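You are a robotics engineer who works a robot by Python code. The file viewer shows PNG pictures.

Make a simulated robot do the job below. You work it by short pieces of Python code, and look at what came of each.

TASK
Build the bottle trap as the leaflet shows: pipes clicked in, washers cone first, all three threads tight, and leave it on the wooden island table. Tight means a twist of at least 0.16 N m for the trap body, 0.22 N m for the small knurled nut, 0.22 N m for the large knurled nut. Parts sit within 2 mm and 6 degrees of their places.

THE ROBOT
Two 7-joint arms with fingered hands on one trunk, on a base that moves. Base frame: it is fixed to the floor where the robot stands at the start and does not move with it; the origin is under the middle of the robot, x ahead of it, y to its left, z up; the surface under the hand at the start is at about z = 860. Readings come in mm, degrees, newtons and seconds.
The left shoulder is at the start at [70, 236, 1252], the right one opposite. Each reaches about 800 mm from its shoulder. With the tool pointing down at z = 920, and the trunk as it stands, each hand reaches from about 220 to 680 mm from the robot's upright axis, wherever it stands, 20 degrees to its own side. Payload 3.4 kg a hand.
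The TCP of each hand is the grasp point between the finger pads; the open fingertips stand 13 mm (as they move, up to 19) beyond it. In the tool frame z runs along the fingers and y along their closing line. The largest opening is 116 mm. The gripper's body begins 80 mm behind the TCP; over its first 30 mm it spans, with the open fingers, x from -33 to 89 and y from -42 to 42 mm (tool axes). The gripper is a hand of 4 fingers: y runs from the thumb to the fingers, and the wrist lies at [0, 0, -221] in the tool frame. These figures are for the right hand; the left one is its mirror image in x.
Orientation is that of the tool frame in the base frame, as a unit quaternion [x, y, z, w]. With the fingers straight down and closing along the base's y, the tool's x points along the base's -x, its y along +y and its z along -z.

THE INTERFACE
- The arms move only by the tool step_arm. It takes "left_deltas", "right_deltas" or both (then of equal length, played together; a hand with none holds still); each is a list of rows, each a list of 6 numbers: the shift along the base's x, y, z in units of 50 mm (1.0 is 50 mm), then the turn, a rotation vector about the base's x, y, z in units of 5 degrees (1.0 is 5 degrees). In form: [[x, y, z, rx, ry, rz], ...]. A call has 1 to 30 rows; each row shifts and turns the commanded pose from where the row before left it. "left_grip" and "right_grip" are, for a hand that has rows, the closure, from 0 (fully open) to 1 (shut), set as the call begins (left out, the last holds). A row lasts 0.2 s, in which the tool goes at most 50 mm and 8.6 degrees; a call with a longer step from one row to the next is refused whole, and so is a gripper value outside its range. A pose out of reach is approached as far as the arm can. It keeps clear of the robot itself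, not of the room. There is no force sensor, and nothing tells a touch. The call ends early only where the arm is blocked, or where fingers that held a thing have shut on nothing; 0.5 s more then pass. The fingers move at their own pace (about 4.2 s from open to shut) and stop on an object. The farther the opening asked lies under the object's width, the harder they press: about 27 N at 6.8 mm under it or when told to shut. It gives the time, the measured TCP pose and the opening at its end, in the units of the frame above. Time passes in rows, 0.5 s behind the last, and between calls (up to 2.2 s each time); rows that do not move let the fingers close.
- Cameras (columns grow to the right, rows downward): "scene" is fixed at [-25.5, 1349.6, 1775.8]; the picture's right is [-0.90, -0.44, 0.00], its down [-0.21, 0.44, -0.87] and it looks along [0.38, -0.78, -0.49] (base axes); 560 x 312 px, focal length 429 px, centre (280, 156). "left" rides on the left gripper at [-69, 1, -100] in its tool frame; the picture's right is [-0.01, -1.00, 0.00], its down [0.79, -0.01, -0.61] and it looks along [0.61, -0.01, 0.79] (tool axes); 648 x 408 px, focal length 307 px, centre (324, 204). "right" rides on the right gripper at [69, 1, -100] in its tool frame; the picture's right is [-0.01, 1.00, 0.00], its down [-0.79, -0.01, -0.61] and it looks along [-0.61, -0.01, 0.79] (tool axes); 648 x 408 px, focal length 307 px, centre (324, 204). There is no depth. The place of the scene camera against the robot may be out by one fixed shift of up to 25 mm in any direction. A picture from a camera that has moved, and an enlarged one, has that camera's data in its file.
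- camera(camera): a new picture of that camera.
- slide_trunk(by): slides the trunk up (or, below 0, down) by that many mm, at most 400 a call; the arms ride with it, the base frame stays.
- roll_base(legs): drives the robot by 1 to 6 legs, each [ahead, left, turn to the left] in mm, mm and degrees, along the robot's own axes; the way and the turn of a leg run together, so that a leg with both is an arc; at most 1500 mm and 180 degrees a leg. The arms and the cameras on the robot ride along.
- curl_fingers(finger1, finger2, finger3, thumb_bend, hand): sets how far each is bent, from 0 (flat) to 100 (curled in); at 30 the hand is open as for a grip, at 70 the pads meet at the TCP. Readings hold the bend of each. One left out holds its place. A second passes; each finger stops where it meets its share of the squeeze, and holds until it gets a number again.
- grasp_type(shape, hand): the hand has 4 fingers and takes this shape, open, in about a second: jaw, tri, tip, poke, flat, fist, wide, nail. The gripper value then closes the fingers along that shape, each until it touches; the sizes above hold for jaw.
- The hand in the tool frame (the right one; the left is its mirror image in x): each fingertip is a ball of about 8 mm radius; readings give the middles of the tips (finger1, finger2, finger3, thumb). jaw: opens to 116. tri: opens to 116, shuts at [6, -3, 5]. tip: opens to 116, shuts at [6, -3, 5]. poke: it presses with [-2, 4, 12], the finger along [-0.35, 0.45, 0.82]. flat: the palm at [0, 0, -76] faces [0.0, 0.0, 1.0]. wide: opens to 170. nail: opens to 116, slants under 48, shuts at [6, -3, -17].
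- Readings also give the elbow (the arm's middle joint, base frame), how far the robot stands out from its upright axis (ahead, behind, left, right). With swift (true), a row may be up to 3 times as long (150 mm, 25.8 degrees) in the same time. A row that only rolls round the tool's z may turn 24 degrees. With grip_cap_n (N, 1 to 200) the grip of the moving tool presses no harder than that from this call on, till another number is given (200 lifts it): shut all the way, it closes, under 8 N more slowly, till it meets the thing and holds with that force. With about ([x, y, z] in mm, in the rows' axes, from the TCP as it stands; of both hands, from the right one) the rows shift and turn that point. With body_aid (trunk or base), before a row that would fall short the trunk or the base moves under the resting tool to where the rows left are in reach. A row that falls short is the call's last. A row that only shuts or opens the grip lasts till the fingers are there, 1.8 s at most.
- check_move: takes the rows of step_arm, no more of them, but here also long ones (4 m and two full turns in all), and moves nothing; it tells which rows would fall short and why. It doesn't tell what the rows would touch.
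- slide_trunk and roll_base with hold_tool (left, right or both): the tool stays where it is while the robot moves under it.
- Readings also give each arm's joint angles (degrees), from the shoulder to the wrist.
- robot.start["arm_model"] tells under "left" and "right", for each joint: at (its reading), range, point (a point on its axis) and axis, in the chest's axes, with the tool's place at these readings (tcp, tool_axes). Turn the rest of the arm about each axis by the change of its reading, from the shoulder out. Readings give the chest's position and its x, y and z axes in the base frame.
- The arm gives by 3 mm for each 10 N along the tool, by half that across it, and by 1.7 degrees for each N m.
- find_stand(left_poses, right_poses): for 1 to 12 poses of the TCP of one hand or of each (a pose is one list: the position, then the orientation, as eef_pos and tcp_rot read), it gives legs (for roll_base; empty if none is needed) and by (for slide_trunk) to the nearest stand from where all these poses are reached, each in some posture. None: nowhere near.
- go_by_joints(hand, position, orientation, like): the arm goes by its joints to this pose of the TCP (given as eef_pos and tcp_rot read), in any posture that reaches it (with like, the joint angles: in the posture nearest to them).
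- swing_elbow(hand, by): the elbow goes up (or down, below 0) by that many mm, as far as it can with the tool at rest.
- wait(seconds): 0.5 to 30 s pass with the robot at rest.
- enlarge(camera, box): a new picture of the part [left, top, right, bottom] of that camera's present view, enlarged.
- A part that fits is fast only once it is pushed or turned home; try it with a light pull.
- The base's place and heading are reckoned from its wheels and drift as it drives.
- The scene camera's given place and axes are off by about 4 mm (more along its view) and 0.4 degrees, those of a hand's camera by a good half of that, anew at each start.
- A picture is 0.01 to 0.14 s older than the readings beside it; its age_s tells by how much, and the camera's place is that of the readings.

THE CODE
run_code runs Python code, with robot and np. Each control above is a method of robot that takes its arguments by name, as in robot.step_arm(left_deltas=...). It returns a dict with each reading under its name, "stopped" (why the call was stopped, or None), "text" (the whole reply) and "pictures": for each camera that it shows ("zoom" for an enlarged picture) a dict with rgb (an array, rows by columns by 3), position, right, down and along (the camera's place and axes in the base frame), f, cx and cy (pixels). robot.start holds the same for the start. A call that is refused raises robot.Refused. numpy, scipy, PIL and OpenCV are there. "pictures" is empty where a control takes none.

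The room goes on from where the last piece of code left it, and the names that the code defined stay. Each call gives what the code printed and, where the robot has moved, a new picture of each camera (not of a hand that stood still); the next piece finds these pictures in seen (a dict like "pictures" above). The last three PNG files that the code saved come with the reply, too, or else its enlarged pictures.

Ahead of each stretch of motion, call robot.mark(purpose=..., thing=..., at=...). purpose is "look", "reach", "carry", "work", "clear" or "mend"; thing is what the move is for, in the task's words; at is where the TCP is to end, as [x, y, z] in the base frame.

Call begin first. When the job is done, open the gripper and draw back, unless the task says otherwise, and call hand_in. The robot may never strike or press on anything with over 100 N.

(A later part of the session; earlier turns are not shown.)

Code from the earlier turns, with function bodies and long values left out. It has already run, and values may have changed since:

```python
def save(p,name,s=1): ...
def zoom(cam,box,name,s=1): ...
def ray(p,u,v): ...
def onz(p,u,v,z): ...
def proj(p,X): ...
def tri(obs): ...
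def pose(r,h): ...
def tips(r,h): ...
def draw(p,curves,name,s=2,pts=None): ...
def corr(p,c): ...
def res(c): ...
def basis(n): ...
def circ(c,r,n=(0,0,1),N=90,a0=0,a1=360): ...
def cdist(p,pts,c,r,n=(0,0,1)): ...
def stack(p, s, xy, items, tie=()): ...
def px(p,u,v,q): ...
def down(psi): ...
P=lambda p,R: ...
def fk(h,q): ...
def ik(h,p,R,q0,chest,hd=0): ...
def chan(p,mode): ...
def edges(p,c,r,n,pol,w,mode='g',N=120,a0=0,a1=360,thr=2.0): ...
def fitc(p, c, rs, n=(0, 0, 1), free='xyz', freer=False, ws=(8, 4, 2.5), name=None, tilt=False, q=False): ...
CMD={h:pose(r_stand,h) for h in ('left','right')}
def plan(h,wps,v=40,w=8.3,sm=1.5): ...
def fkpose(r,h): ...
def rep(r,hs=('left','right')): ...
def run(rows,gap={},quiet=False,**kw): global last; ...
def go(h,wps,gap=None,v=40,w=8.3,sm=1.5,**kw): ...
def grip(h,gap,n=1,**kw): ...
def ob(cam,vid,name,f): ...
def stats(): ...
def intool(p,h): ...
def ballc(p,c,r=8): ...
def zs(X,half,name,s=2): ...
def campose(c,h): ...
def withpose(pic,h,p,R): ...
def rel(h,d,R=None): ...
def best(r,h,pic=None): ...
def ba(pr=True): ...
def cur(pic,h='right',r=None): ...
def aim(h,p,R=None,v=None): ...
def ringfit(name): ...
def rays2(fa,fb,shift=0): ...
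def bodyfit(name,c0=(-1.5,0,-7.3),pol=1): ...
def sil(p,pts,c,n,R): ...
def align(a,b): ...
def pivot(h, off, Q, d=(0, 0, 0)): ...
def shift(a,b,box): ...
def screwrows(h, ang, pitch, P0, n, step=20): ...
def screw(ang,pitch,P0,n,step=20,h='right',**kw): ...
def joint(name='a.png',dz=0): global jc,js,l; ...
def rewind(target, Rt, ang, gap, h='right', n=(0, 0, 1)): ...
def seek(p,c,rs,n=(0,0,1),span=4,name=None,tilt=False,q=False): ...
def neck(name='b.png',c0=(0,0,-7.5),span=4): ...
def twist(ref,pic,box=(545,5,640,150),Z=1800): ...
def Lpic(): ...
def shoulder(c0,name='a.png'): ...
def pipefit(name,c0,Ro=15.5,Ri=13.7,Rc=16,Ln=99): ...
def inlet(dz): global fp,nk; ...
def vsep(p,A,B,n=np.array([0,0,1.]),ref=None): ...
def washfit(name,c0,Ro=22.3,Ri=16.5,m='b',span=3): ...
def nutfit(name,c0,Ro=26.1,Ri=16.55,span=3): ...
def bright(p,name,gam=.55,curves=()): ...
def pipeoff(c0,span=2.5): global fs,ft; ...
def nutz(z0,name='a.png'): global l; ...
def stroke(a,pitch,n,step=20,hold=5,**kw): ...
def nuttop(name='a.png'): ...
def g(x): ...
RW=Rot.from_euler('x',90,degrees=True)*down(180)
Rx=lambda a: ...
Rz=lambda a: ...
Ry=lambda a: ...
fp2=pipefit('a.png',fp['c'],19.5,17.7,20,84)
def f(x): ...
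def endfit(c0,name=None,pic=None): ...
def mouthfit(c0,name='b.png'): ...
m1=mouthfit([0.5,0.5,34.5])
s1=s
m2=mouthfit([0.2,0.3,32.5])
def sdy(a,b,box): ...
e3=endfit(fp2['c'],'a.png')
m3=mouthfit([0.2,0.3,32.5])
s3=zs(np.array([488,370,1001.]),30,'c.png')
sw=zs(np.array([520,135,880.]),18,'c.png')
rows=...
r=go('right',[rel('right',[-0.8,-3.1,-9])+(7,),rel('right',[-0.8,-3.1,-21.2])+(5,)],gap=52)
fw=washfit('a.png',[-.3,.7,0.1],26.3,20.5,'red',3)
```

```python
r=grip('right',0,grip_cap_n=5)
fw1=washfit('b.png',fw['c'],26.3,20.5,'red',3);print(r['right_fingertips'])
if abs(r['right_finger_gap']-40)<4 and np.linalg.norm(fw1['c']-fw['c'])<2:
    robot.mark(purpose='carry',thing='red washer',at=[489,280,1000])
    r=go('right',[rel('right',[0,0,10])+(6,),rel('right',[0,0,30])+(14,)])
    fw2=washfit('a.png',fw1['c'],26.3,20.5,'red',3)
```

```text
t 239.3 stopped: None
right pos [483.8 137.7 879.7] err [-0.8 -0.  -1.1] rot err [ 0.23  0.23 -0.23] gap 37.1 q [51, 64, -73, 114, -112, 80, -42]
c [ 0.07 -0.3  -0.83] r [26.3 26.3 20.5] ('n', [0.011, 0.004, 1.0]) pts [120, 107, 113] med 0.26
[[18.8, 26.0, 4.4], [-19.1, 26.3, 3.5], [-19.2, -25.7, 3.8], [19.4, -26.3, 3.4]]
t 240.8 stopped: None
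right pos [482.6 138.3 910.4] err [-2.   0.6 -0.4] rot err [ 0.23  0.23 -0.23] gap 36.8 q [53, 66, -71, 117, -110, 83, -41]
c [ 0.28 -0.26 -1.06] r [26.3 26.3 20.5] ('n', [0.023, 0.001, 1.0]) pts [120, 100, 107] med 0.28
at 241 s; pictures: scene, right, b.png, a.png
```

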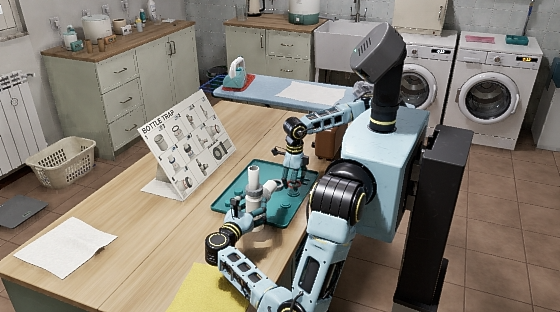

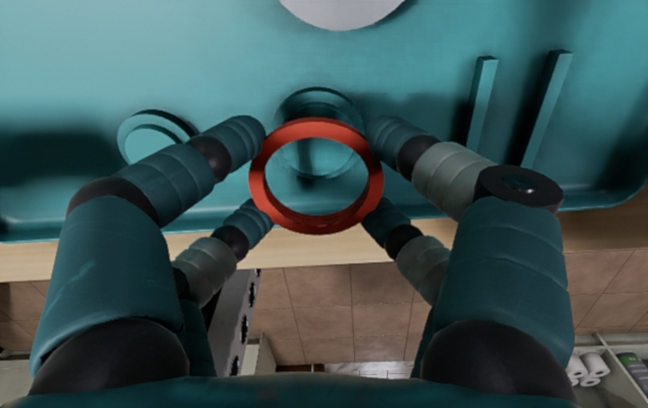

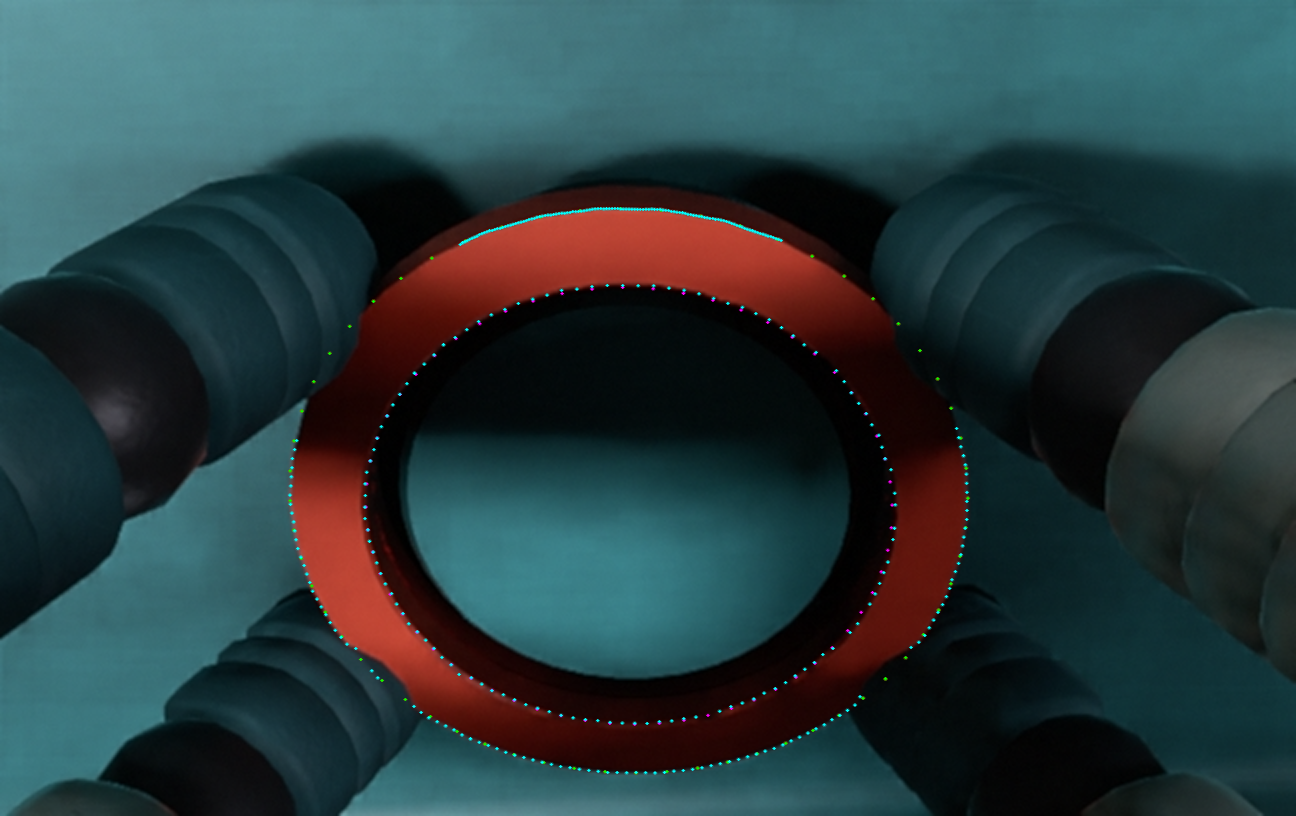

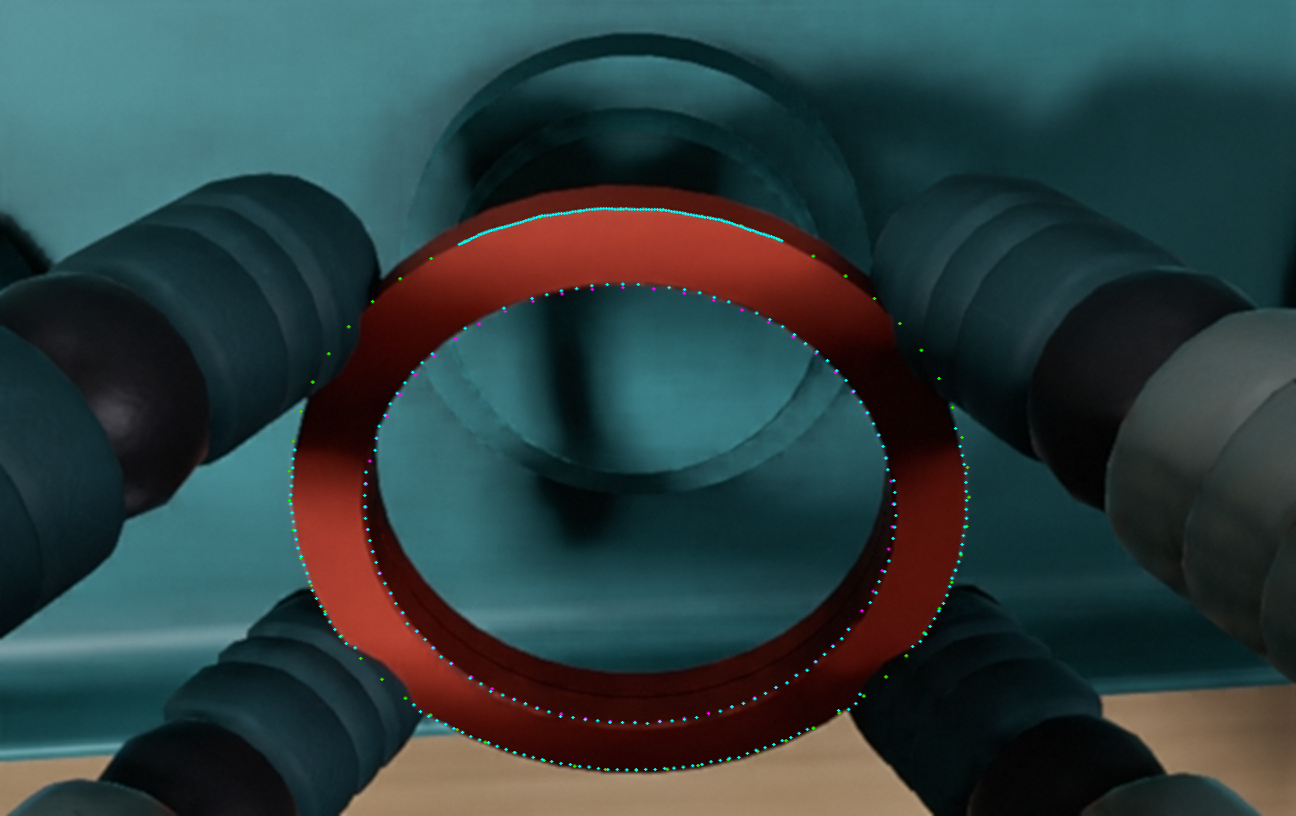

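```python
robot.mark(purpose='carry',thing='red washer',at=[489,283,1000])
r=go('right',[([488,200,985],Rx(50)*down(180)),([490.7,262,1000.2],RW),([490.7,283,1000.2],RW,12)])
fw3=washfit('a.png',fw2['c'],26.3,20.5,'red',3)
v=intool(zoom('right',[210,50,430,189],'b.png',2),'right'); bright(v,'b.png',.8,[circ([0,0,19.5],19.5),circ([0,0,19.5],17.7),circ([0,0,76],26.4)])
s=zs(np.array([488,310,1001.]),22,'c.png')
```

```text
t 244.3 stopped: None
right pos [488.3 283.5 998.4] err [-2.4  0.5 -1.8] rot err [-0.32  0.32  0.16] gap 36.7 q [28, 61, -57, 95, -19, 62, -113]
c [-0.4  -0.38 -0.15] r [26.3 26.3 20.5] ('n', [0.002, 0.008, 1.0]) pts [84, 104, 69] med 0.29
at 244 s; pictures: scene, right, a.png, b.png, c.png
```

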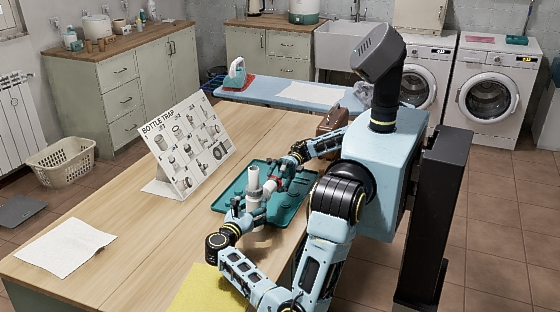

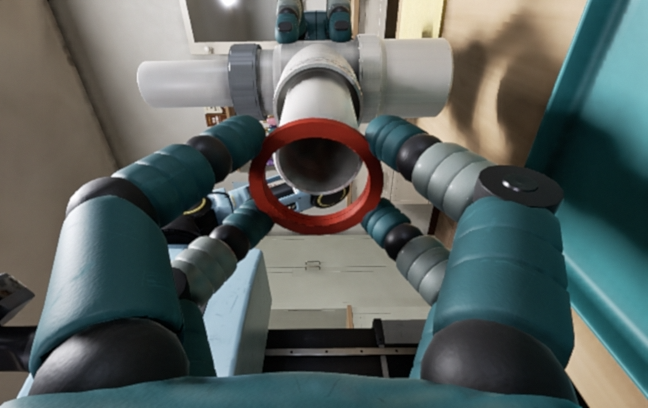

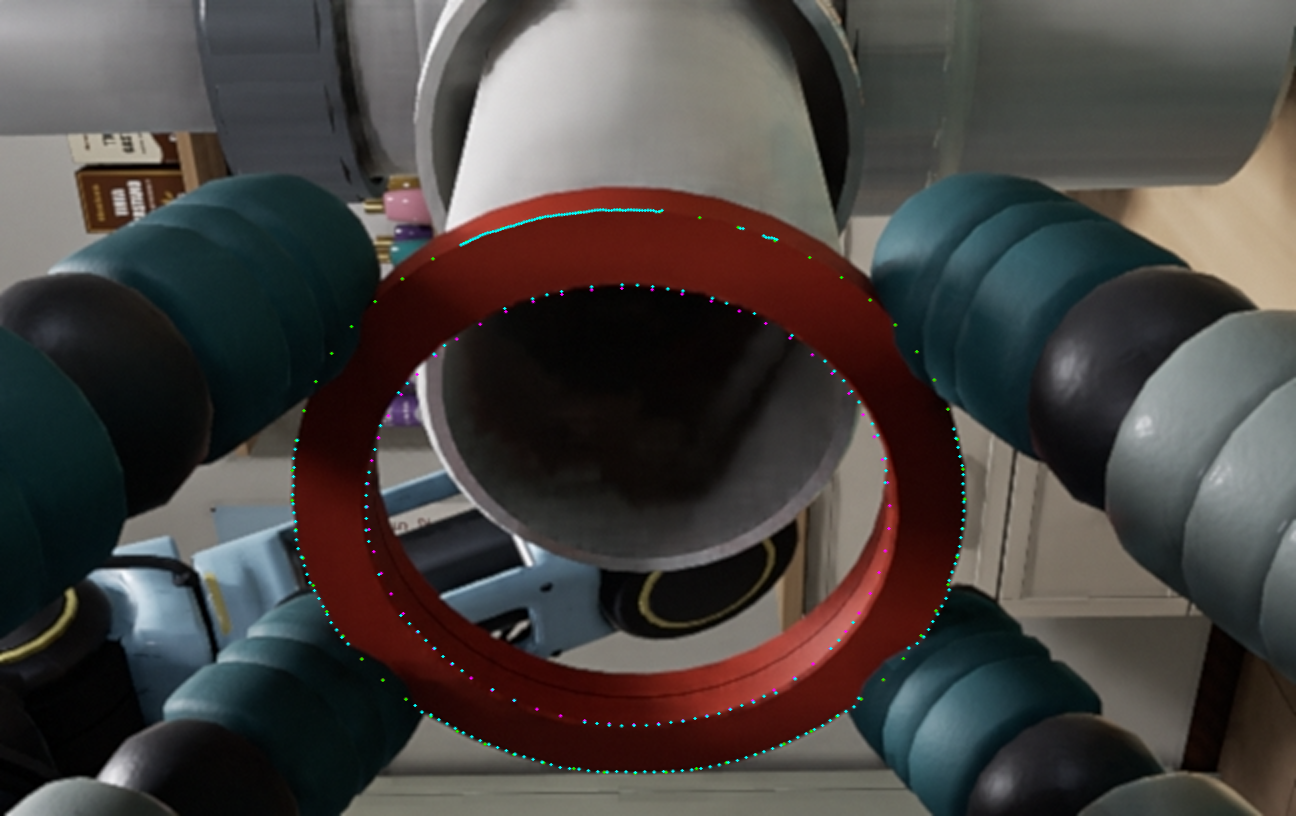

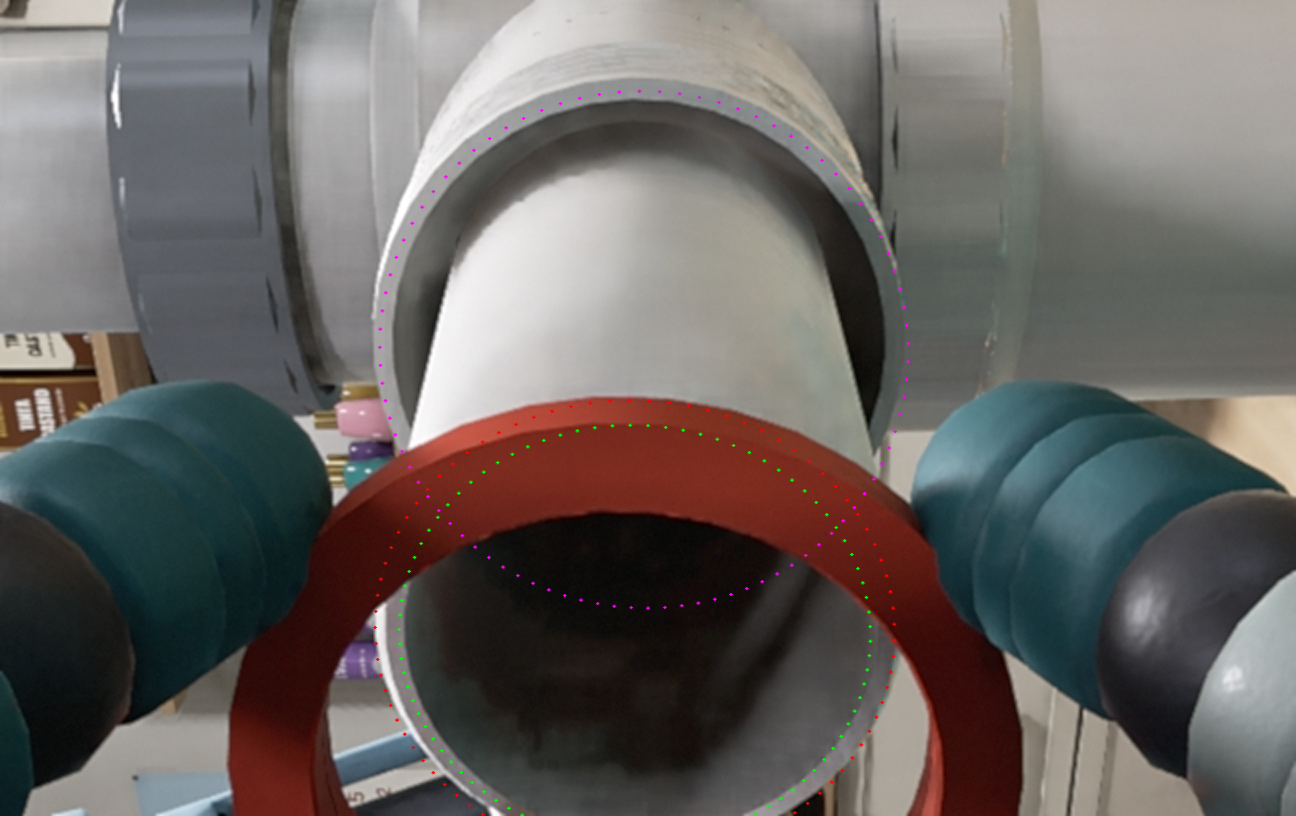

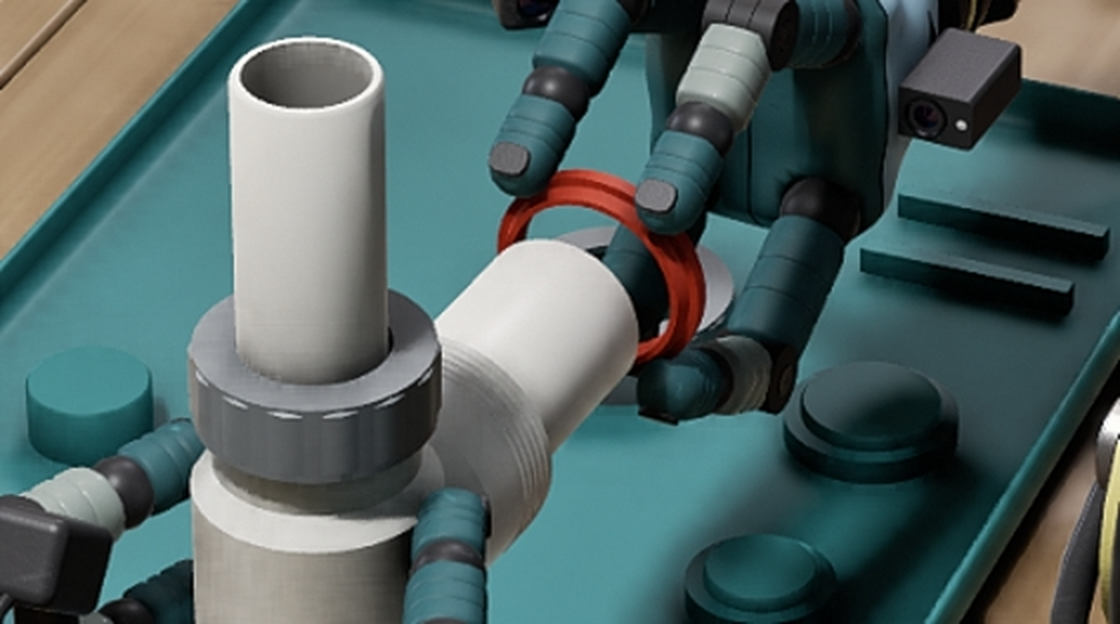

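```python
mm=seek(v,[1,-.3,76],[(26.4,0,0,'r',-100,100),(24.55,0,0,'r',-100,100)],name='b.png',span=3,tilt=True)
pe=seek(fw3['p'],[1,0,19.5],[(19.5,0,0,'r',100,260),(17.7,0,0,'r',100,260)],name='a.png',span=3)
pe2=fitc(fw3['p'],[pe['c'][0],pe['c'][1],mm['c'][2]-56.3],[(19.5,0,0,'r',100,260),(17.7,0,0,'r',100,260)],free='xy')
print(shift(fw2['p'],fw3['p'],(480,170,780,310)),shift(fw2['p'],fw3['p'],(480,700,780,790)))
```

```text
c [ 1.09 -0.46 76.09] r [26.4  24.55] ('n', [-0.003, -0.017, 1.0]) pts [107, 120] med 0.03
c [ 1.15  0.34 18.88] r [19.5 17.7]  pts [106, 119] med 0.31
c [ 0.46  0.33 19.79] r [19.5 17.7]  pts [116, 120] med 0.4
[-29.7  -47.51  -0.06] [0.62 0.95 0.9 ]
at 244 s; pictures: b.png, a.png
```

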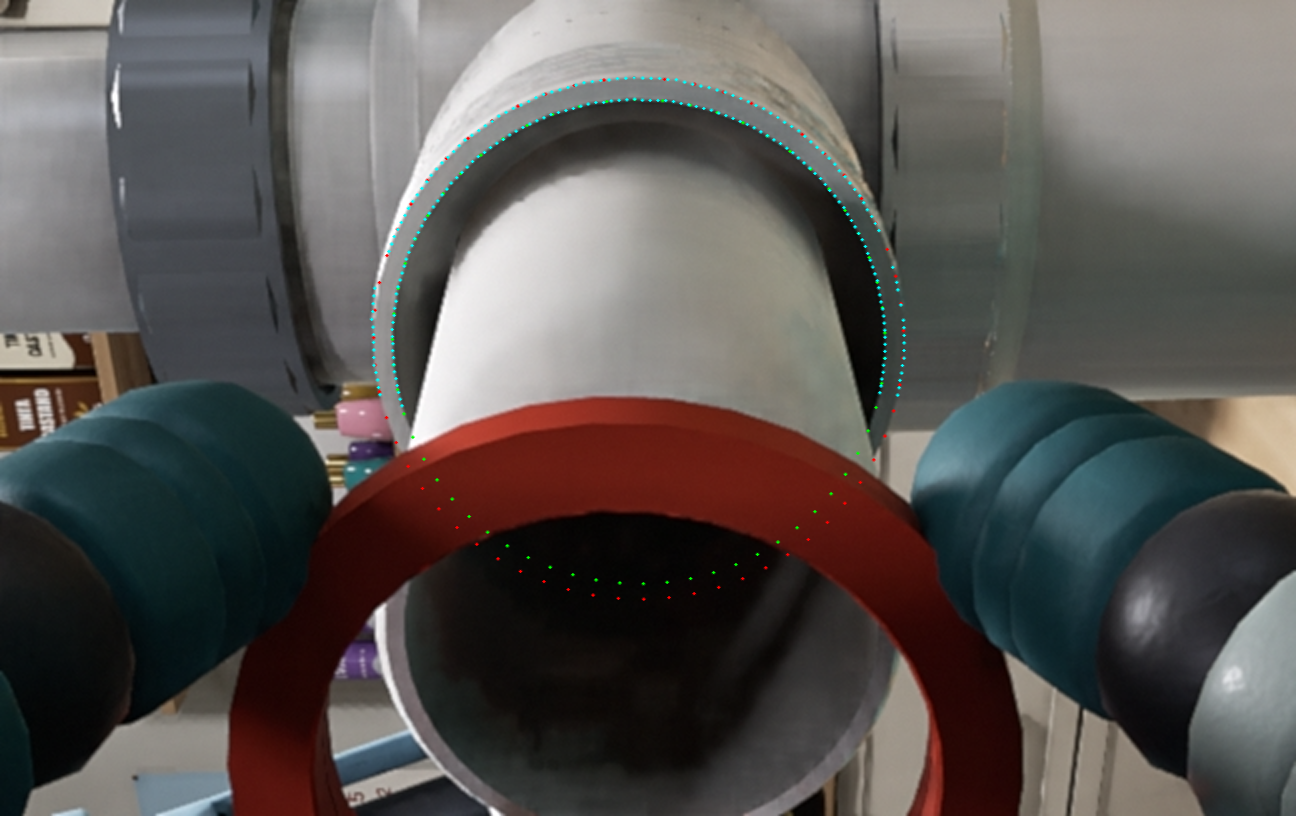

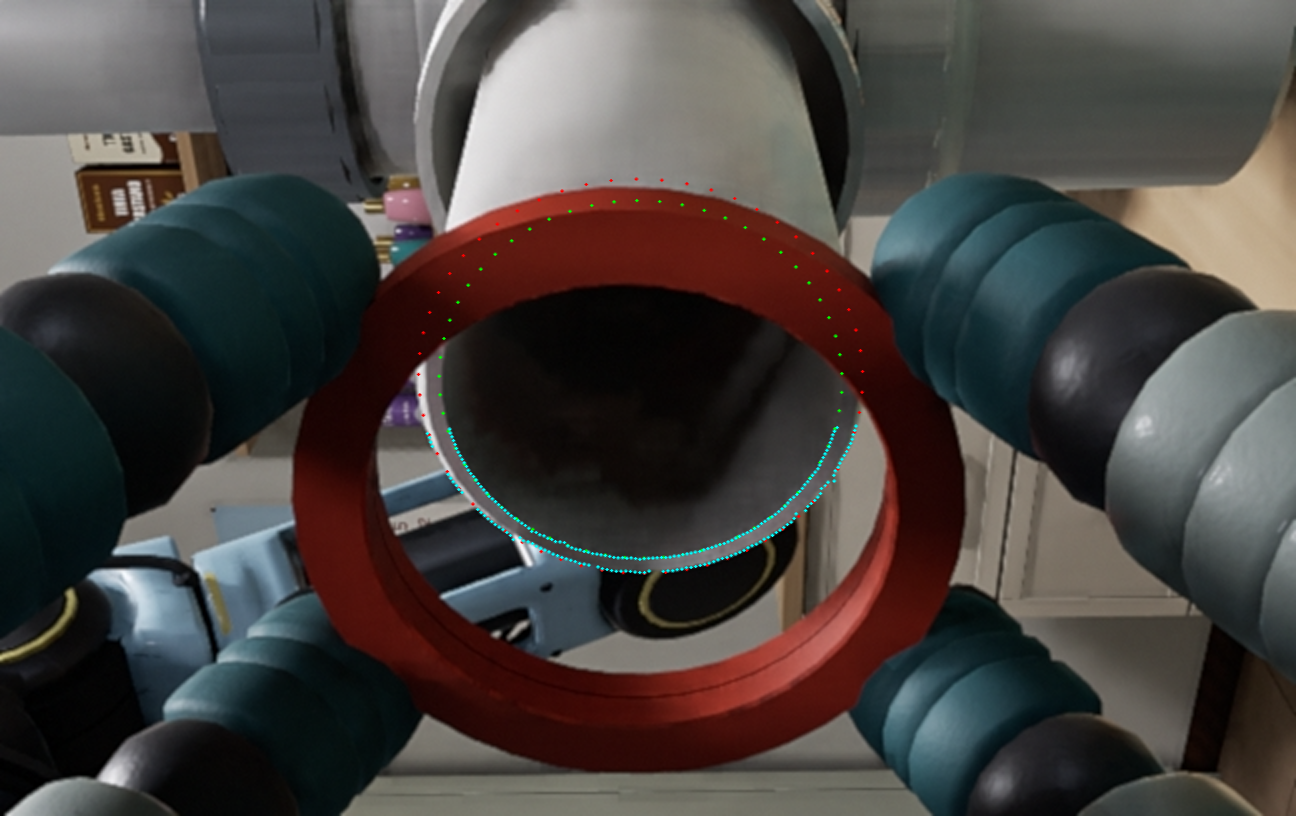

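```python
robot.mark(purpose='work',thing='red washer',at=[489,354,1000])
W0=CMD['right'][0].copy()
r=go('right',[rel('right',[0.85,7,-0.65])+(5,),rel('right',[0.85,26,-0.55])+(4,)])
fw4=washfit('a.png',fw3['c'],26.3,20.5,'red',3)
v=intool(zoom('right',[210,50,430,189],'b.png',2),'right')
mm=seek(v,[0,-1,50],[(26.4,0,0,'r',-80,80),(24.55,0,0,'r',-80,80)],name='b.png',span=3)
s=zs(np.array([488,310,1001.]),22,'c.png')
```

```text
t 246.3 stopped: None
right pos [487.  308.3 998.3] err [-4.55 -0.7  -1.35] rot err [-0.49  0.32  0.16] gap 36.7 q [28, 58, -58, 97, -21, 58, -112]
c [ 1.11 -0.16 -1.82] r [26.3 26.3 20.5] ('n', [-0.018, 0.047, 0.999]) pts [120, 84, 15] med 0.24
c [ 1.   -0.53 50.33] r [26.4  24.55]  pts [112, 120] med 0.24
at 246 s; pictures: scene, right, left, a.png, b.png, c.png
```

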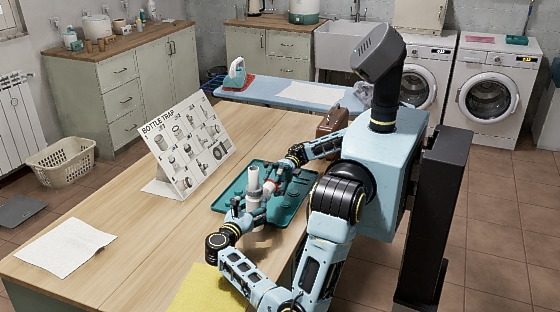

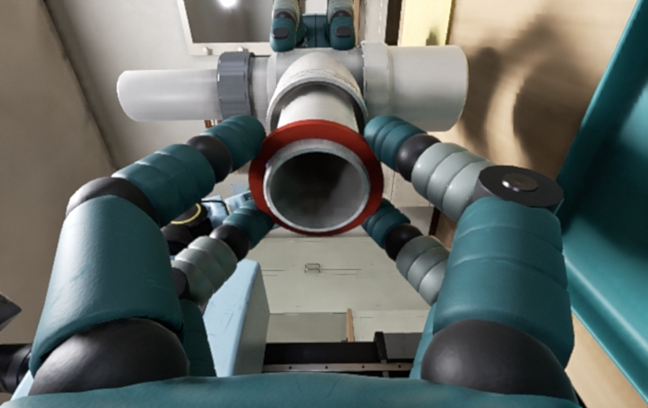

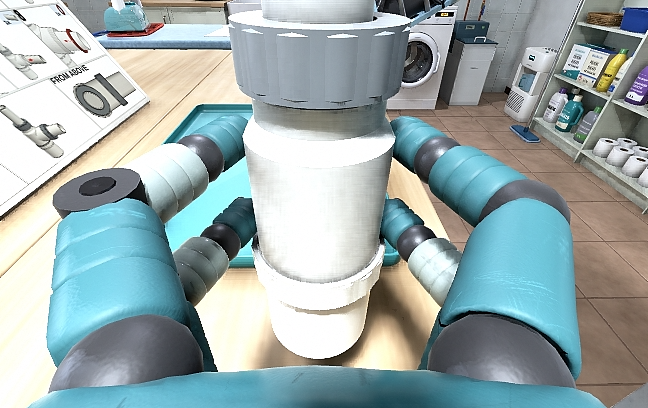

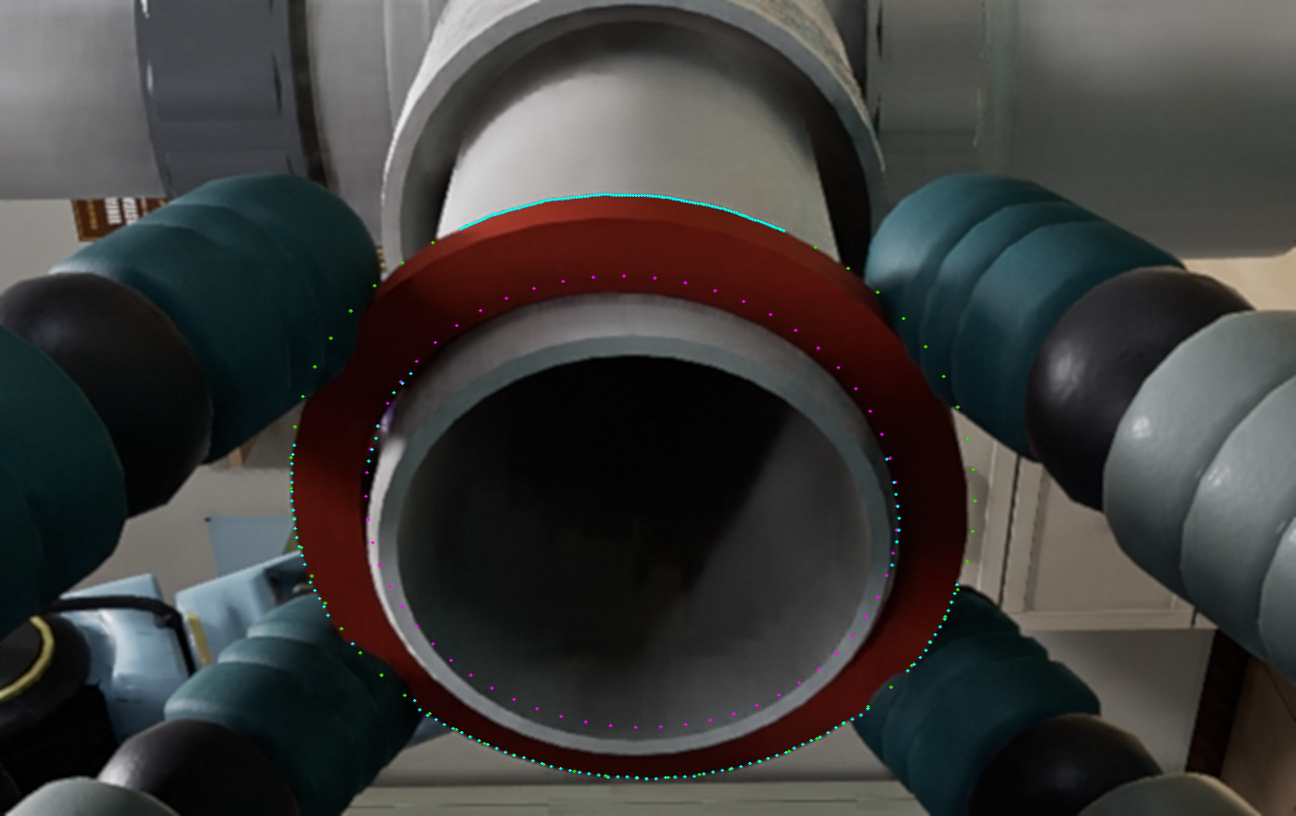

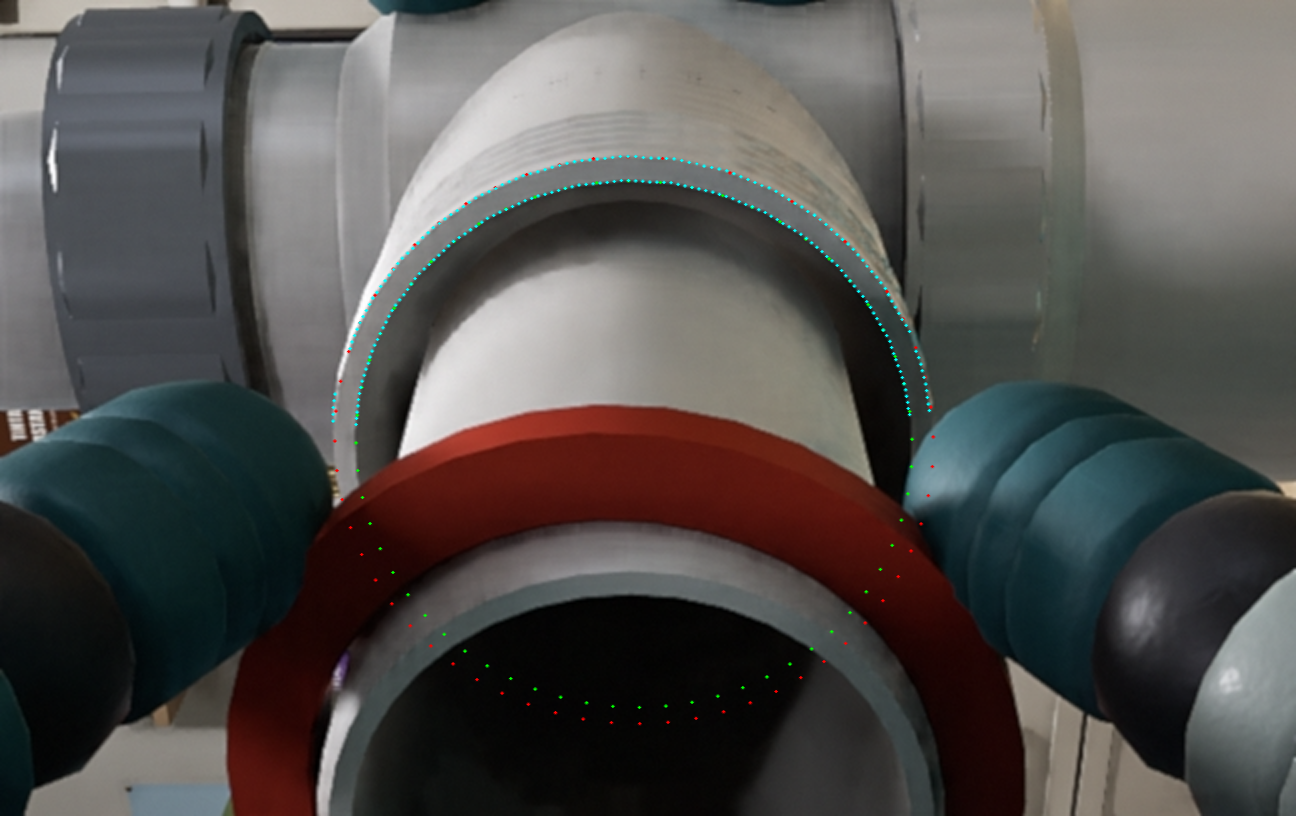

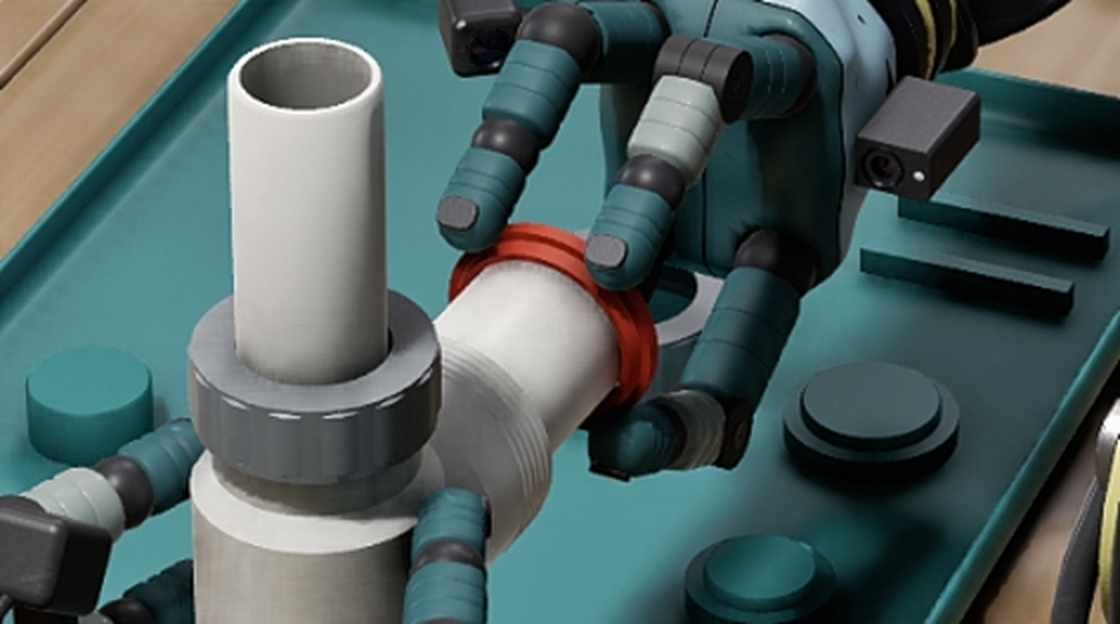

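```python
s4=s
r=go('right',[rel('right',[0.6,6,0.0])+(5,),rel('right',[0.8,38,0.2])+(7,),rel('right',[0.8,48,0.3])+(3,)])
v=intool(zoom('right',[230,80,400,187],'b.png',2),'right');bright(v,'b.png',.7)
w=intool(zoom('right',[130,55,510,295],'a.png',2),'right')
s=zs(np.array([488,345,1001.]),14,'c.png')
```

```text
t 248.8 stopped: None
right pos [490.1 355.2 998.3] err [-2.25 -1.8  -1.65] rot err [-0.32  0.32  0.16] gap 36.7 q [30, 53, -60, 98, -24, 52, -109]
at 249 s; pictures: scene, right, left, b.png, a.png, c.png
```

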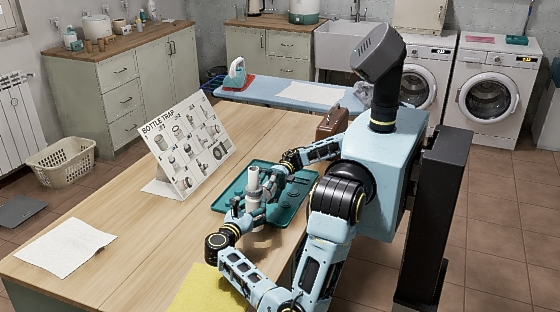

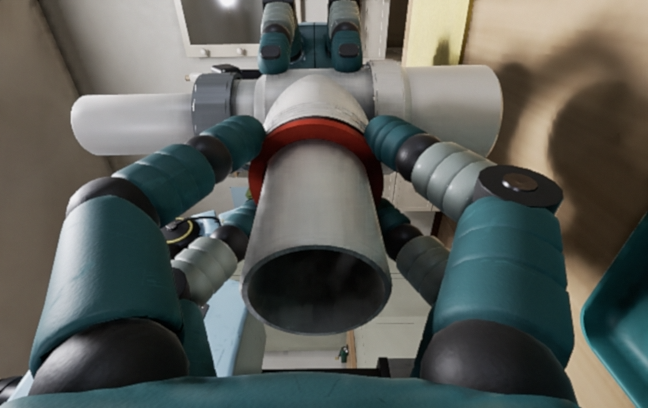

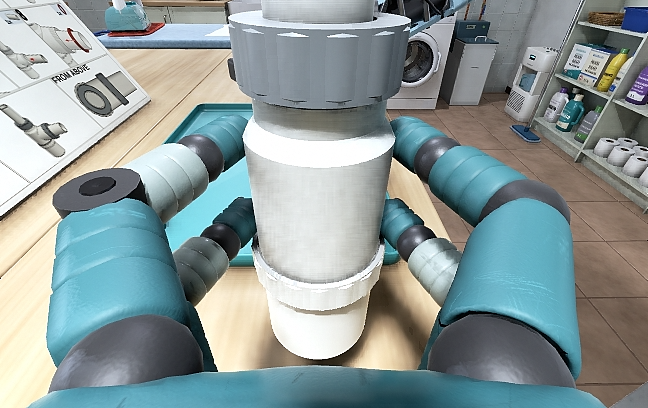

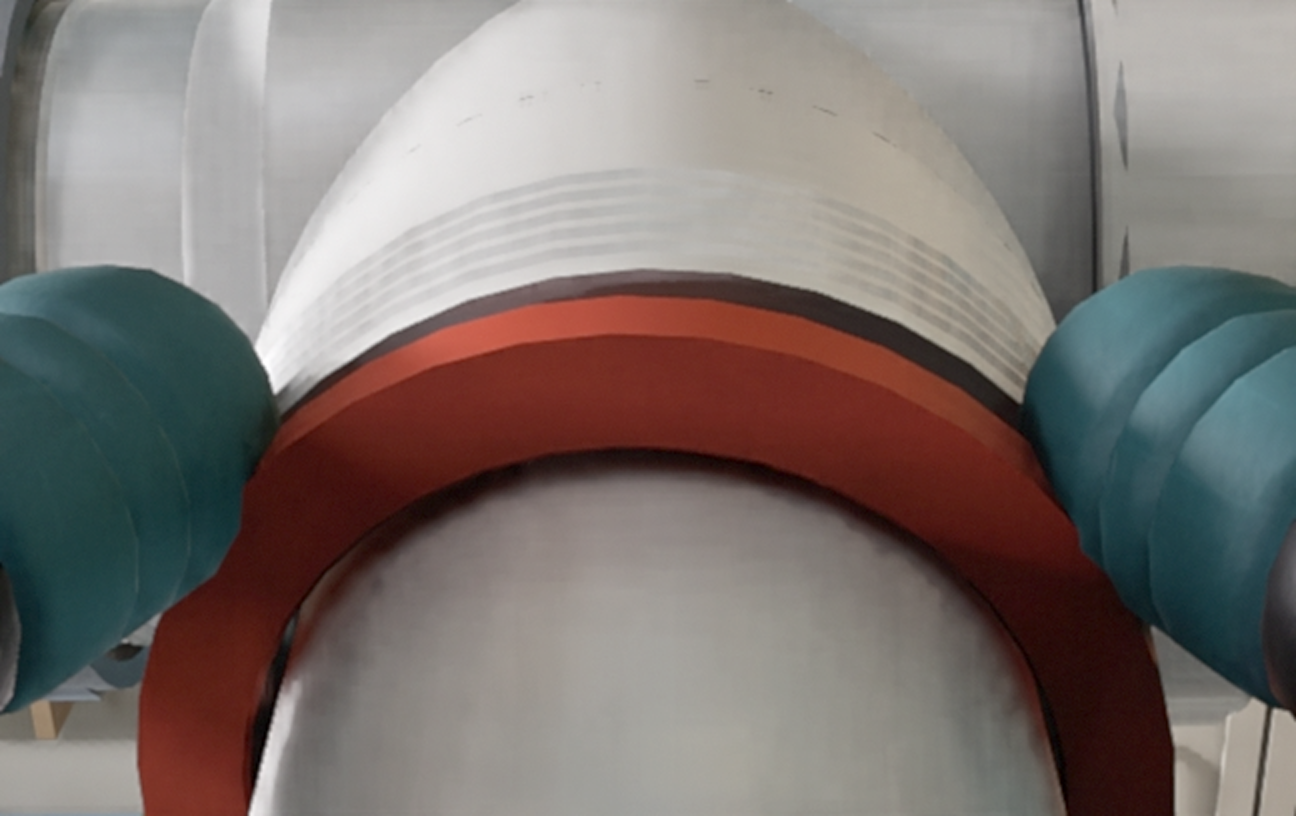

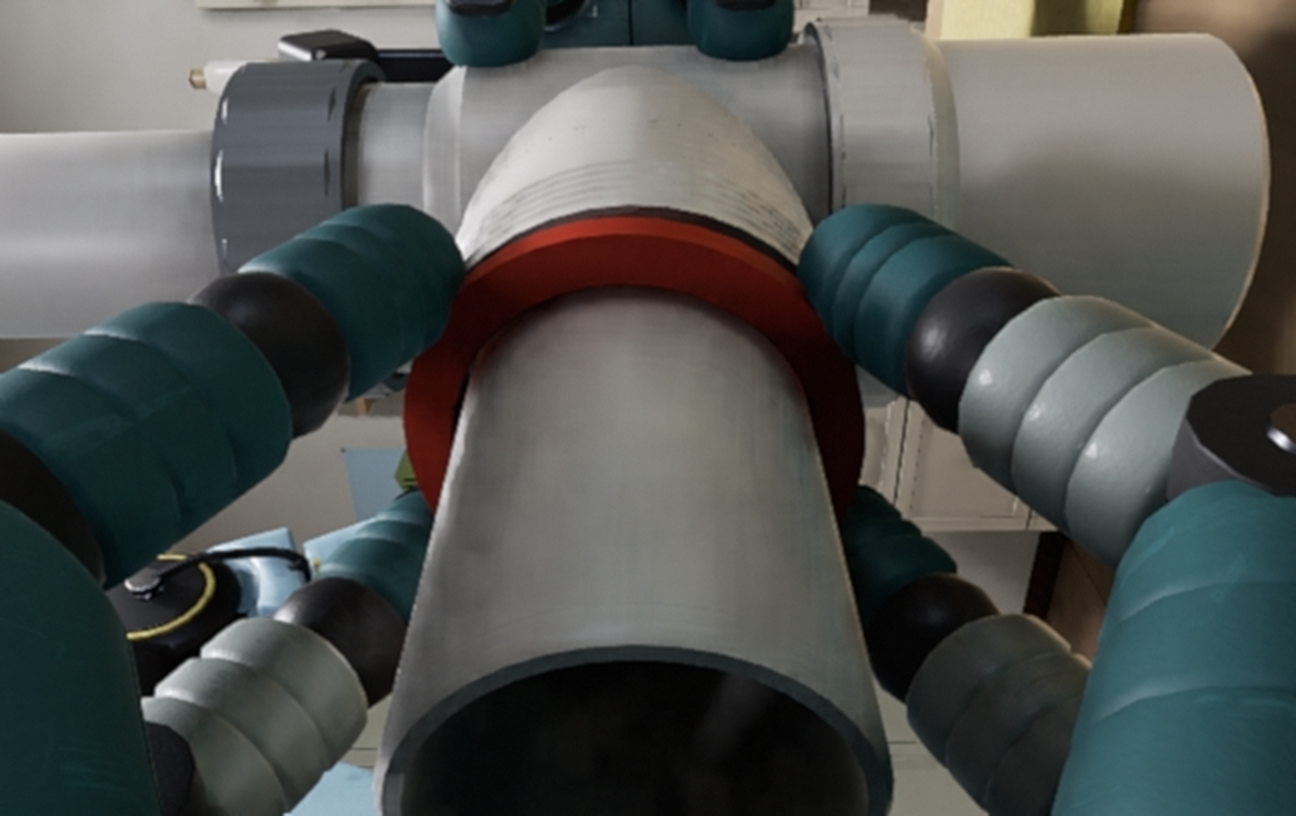

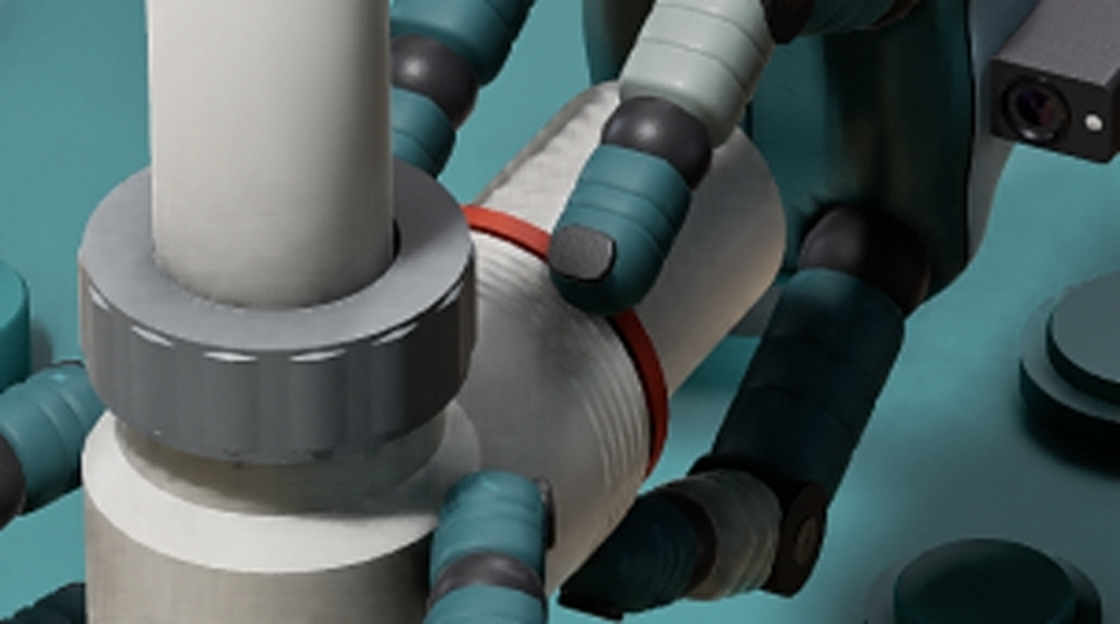

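```python
s5=s
r=go('right',[rel('right',[0.1,4.5,-0.4])+(1.5,)])
v=intool(zoom('right',[230,80,400,187],'b.png',2),'right');bright(v,'b.png',.7)
s=zs(np.array([488,345,1001.]),14,'c.png');print(sdy(s5,s,(70,150,480,480)))
```

```text
t 249.9 stopped: None
right pos [489.4 358.1 997.8] err [-3.05 -3.4  -1.75] rot err [-0.4   0.32  0.16] gap 36.9 q [30, 52, -60, 99, -25, 51, -109]
[ 2.11 -3.77  3.57  0.99]
at 250 s; pictures: scene, left, b.png, c.png
```

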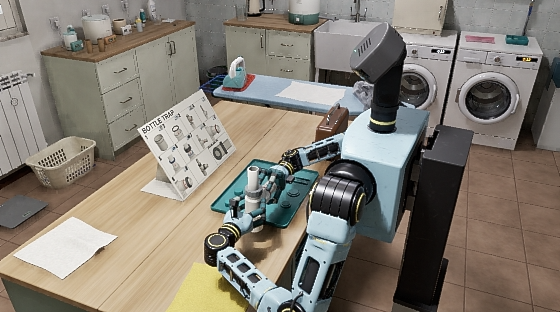

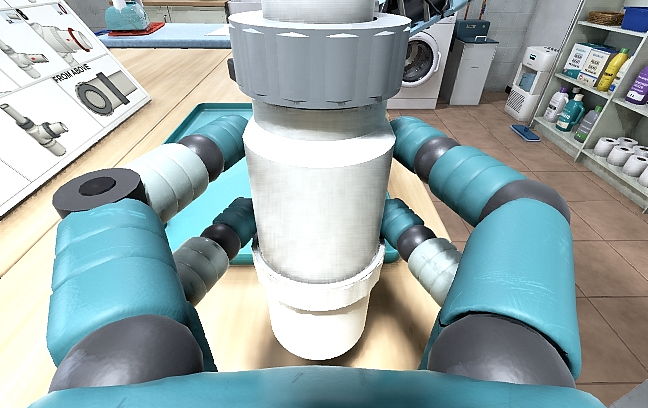

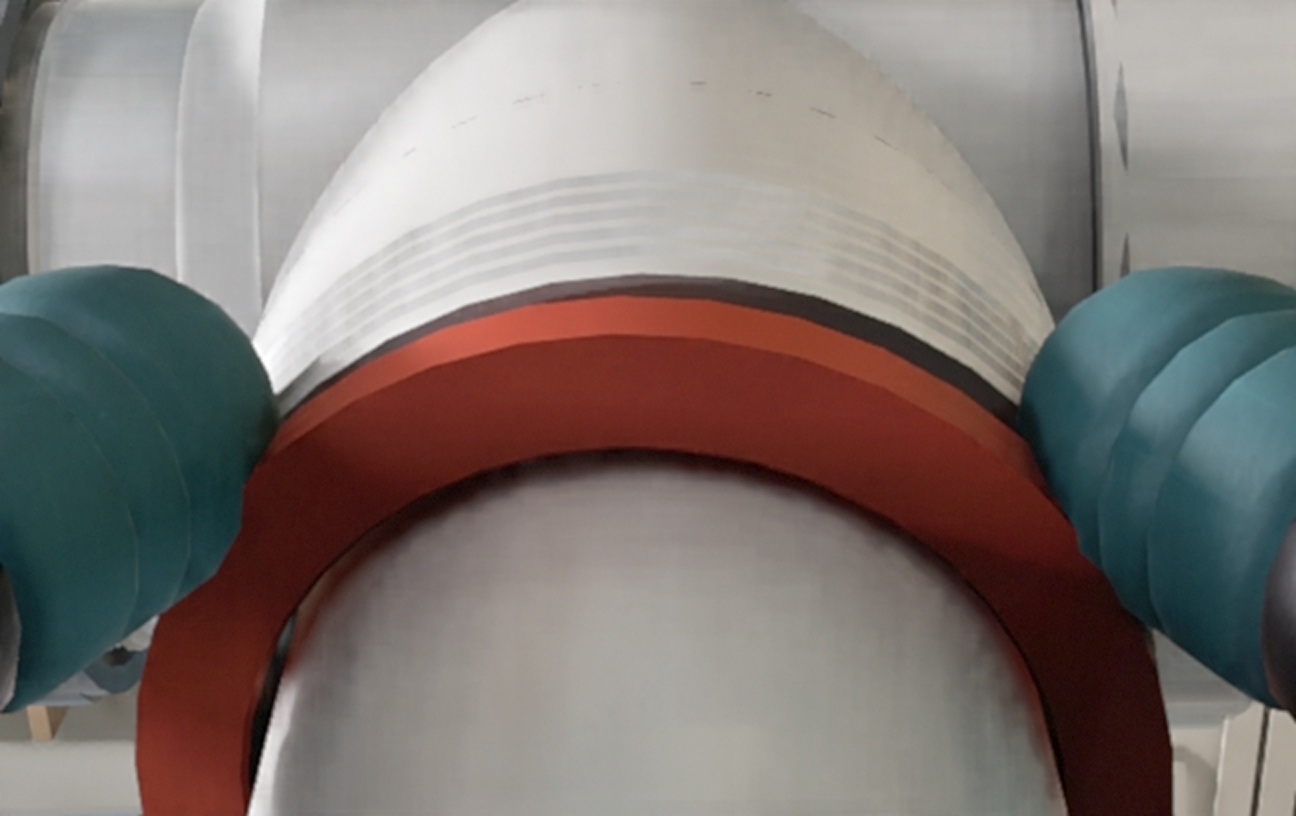

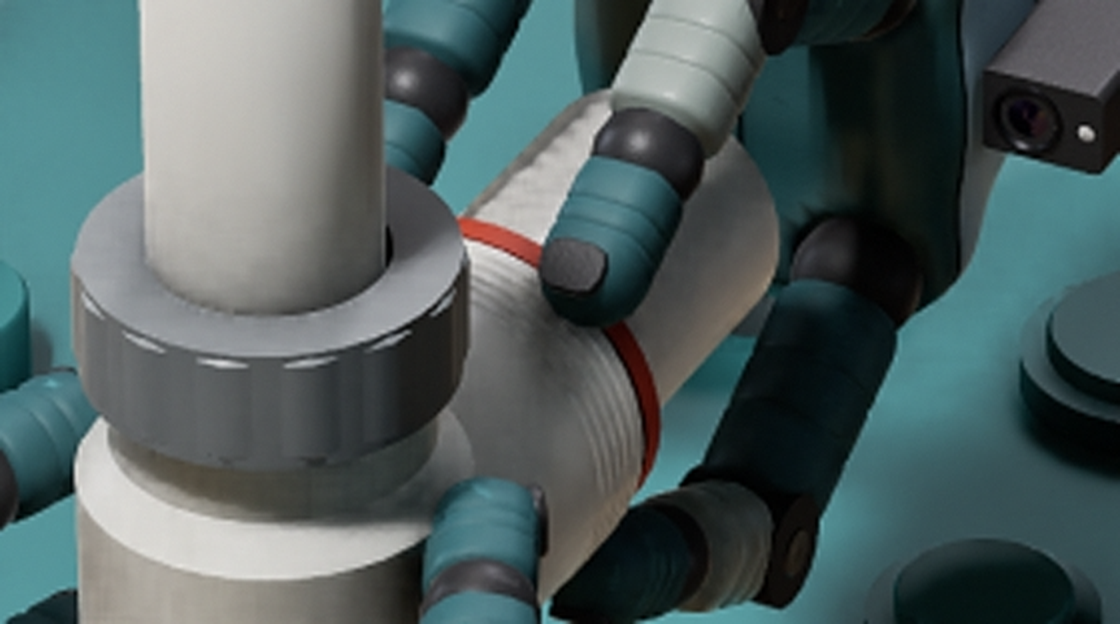

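```python
r=grip('right',46)
v=intool(zoom('right',[230,80,400,187],'b.png',2),'right');bright(v,'b.png',.7)
w=intool(zoom('right',[190,80,450,244],'a.png',2),'right');bright(w,'a.png',.7)
s=zs(np.array([488,345,1001.]),14,'c.png');print(sdy(s5,s,(70,150,480,480)))
```

```text
t 251.0 stopped: None
right pos [489.5 362.4 998.9] err [-2.95  0.9  -0.65] rot err [-0.4   0.32  0.16] gap 46.1 q [30, 52, -60, 99, -25, 51, -109]
[-1.53  3.37 -2.01  0.98]
at 251 s; pictures: scene, right, left, b.png, a.png, c.png
```

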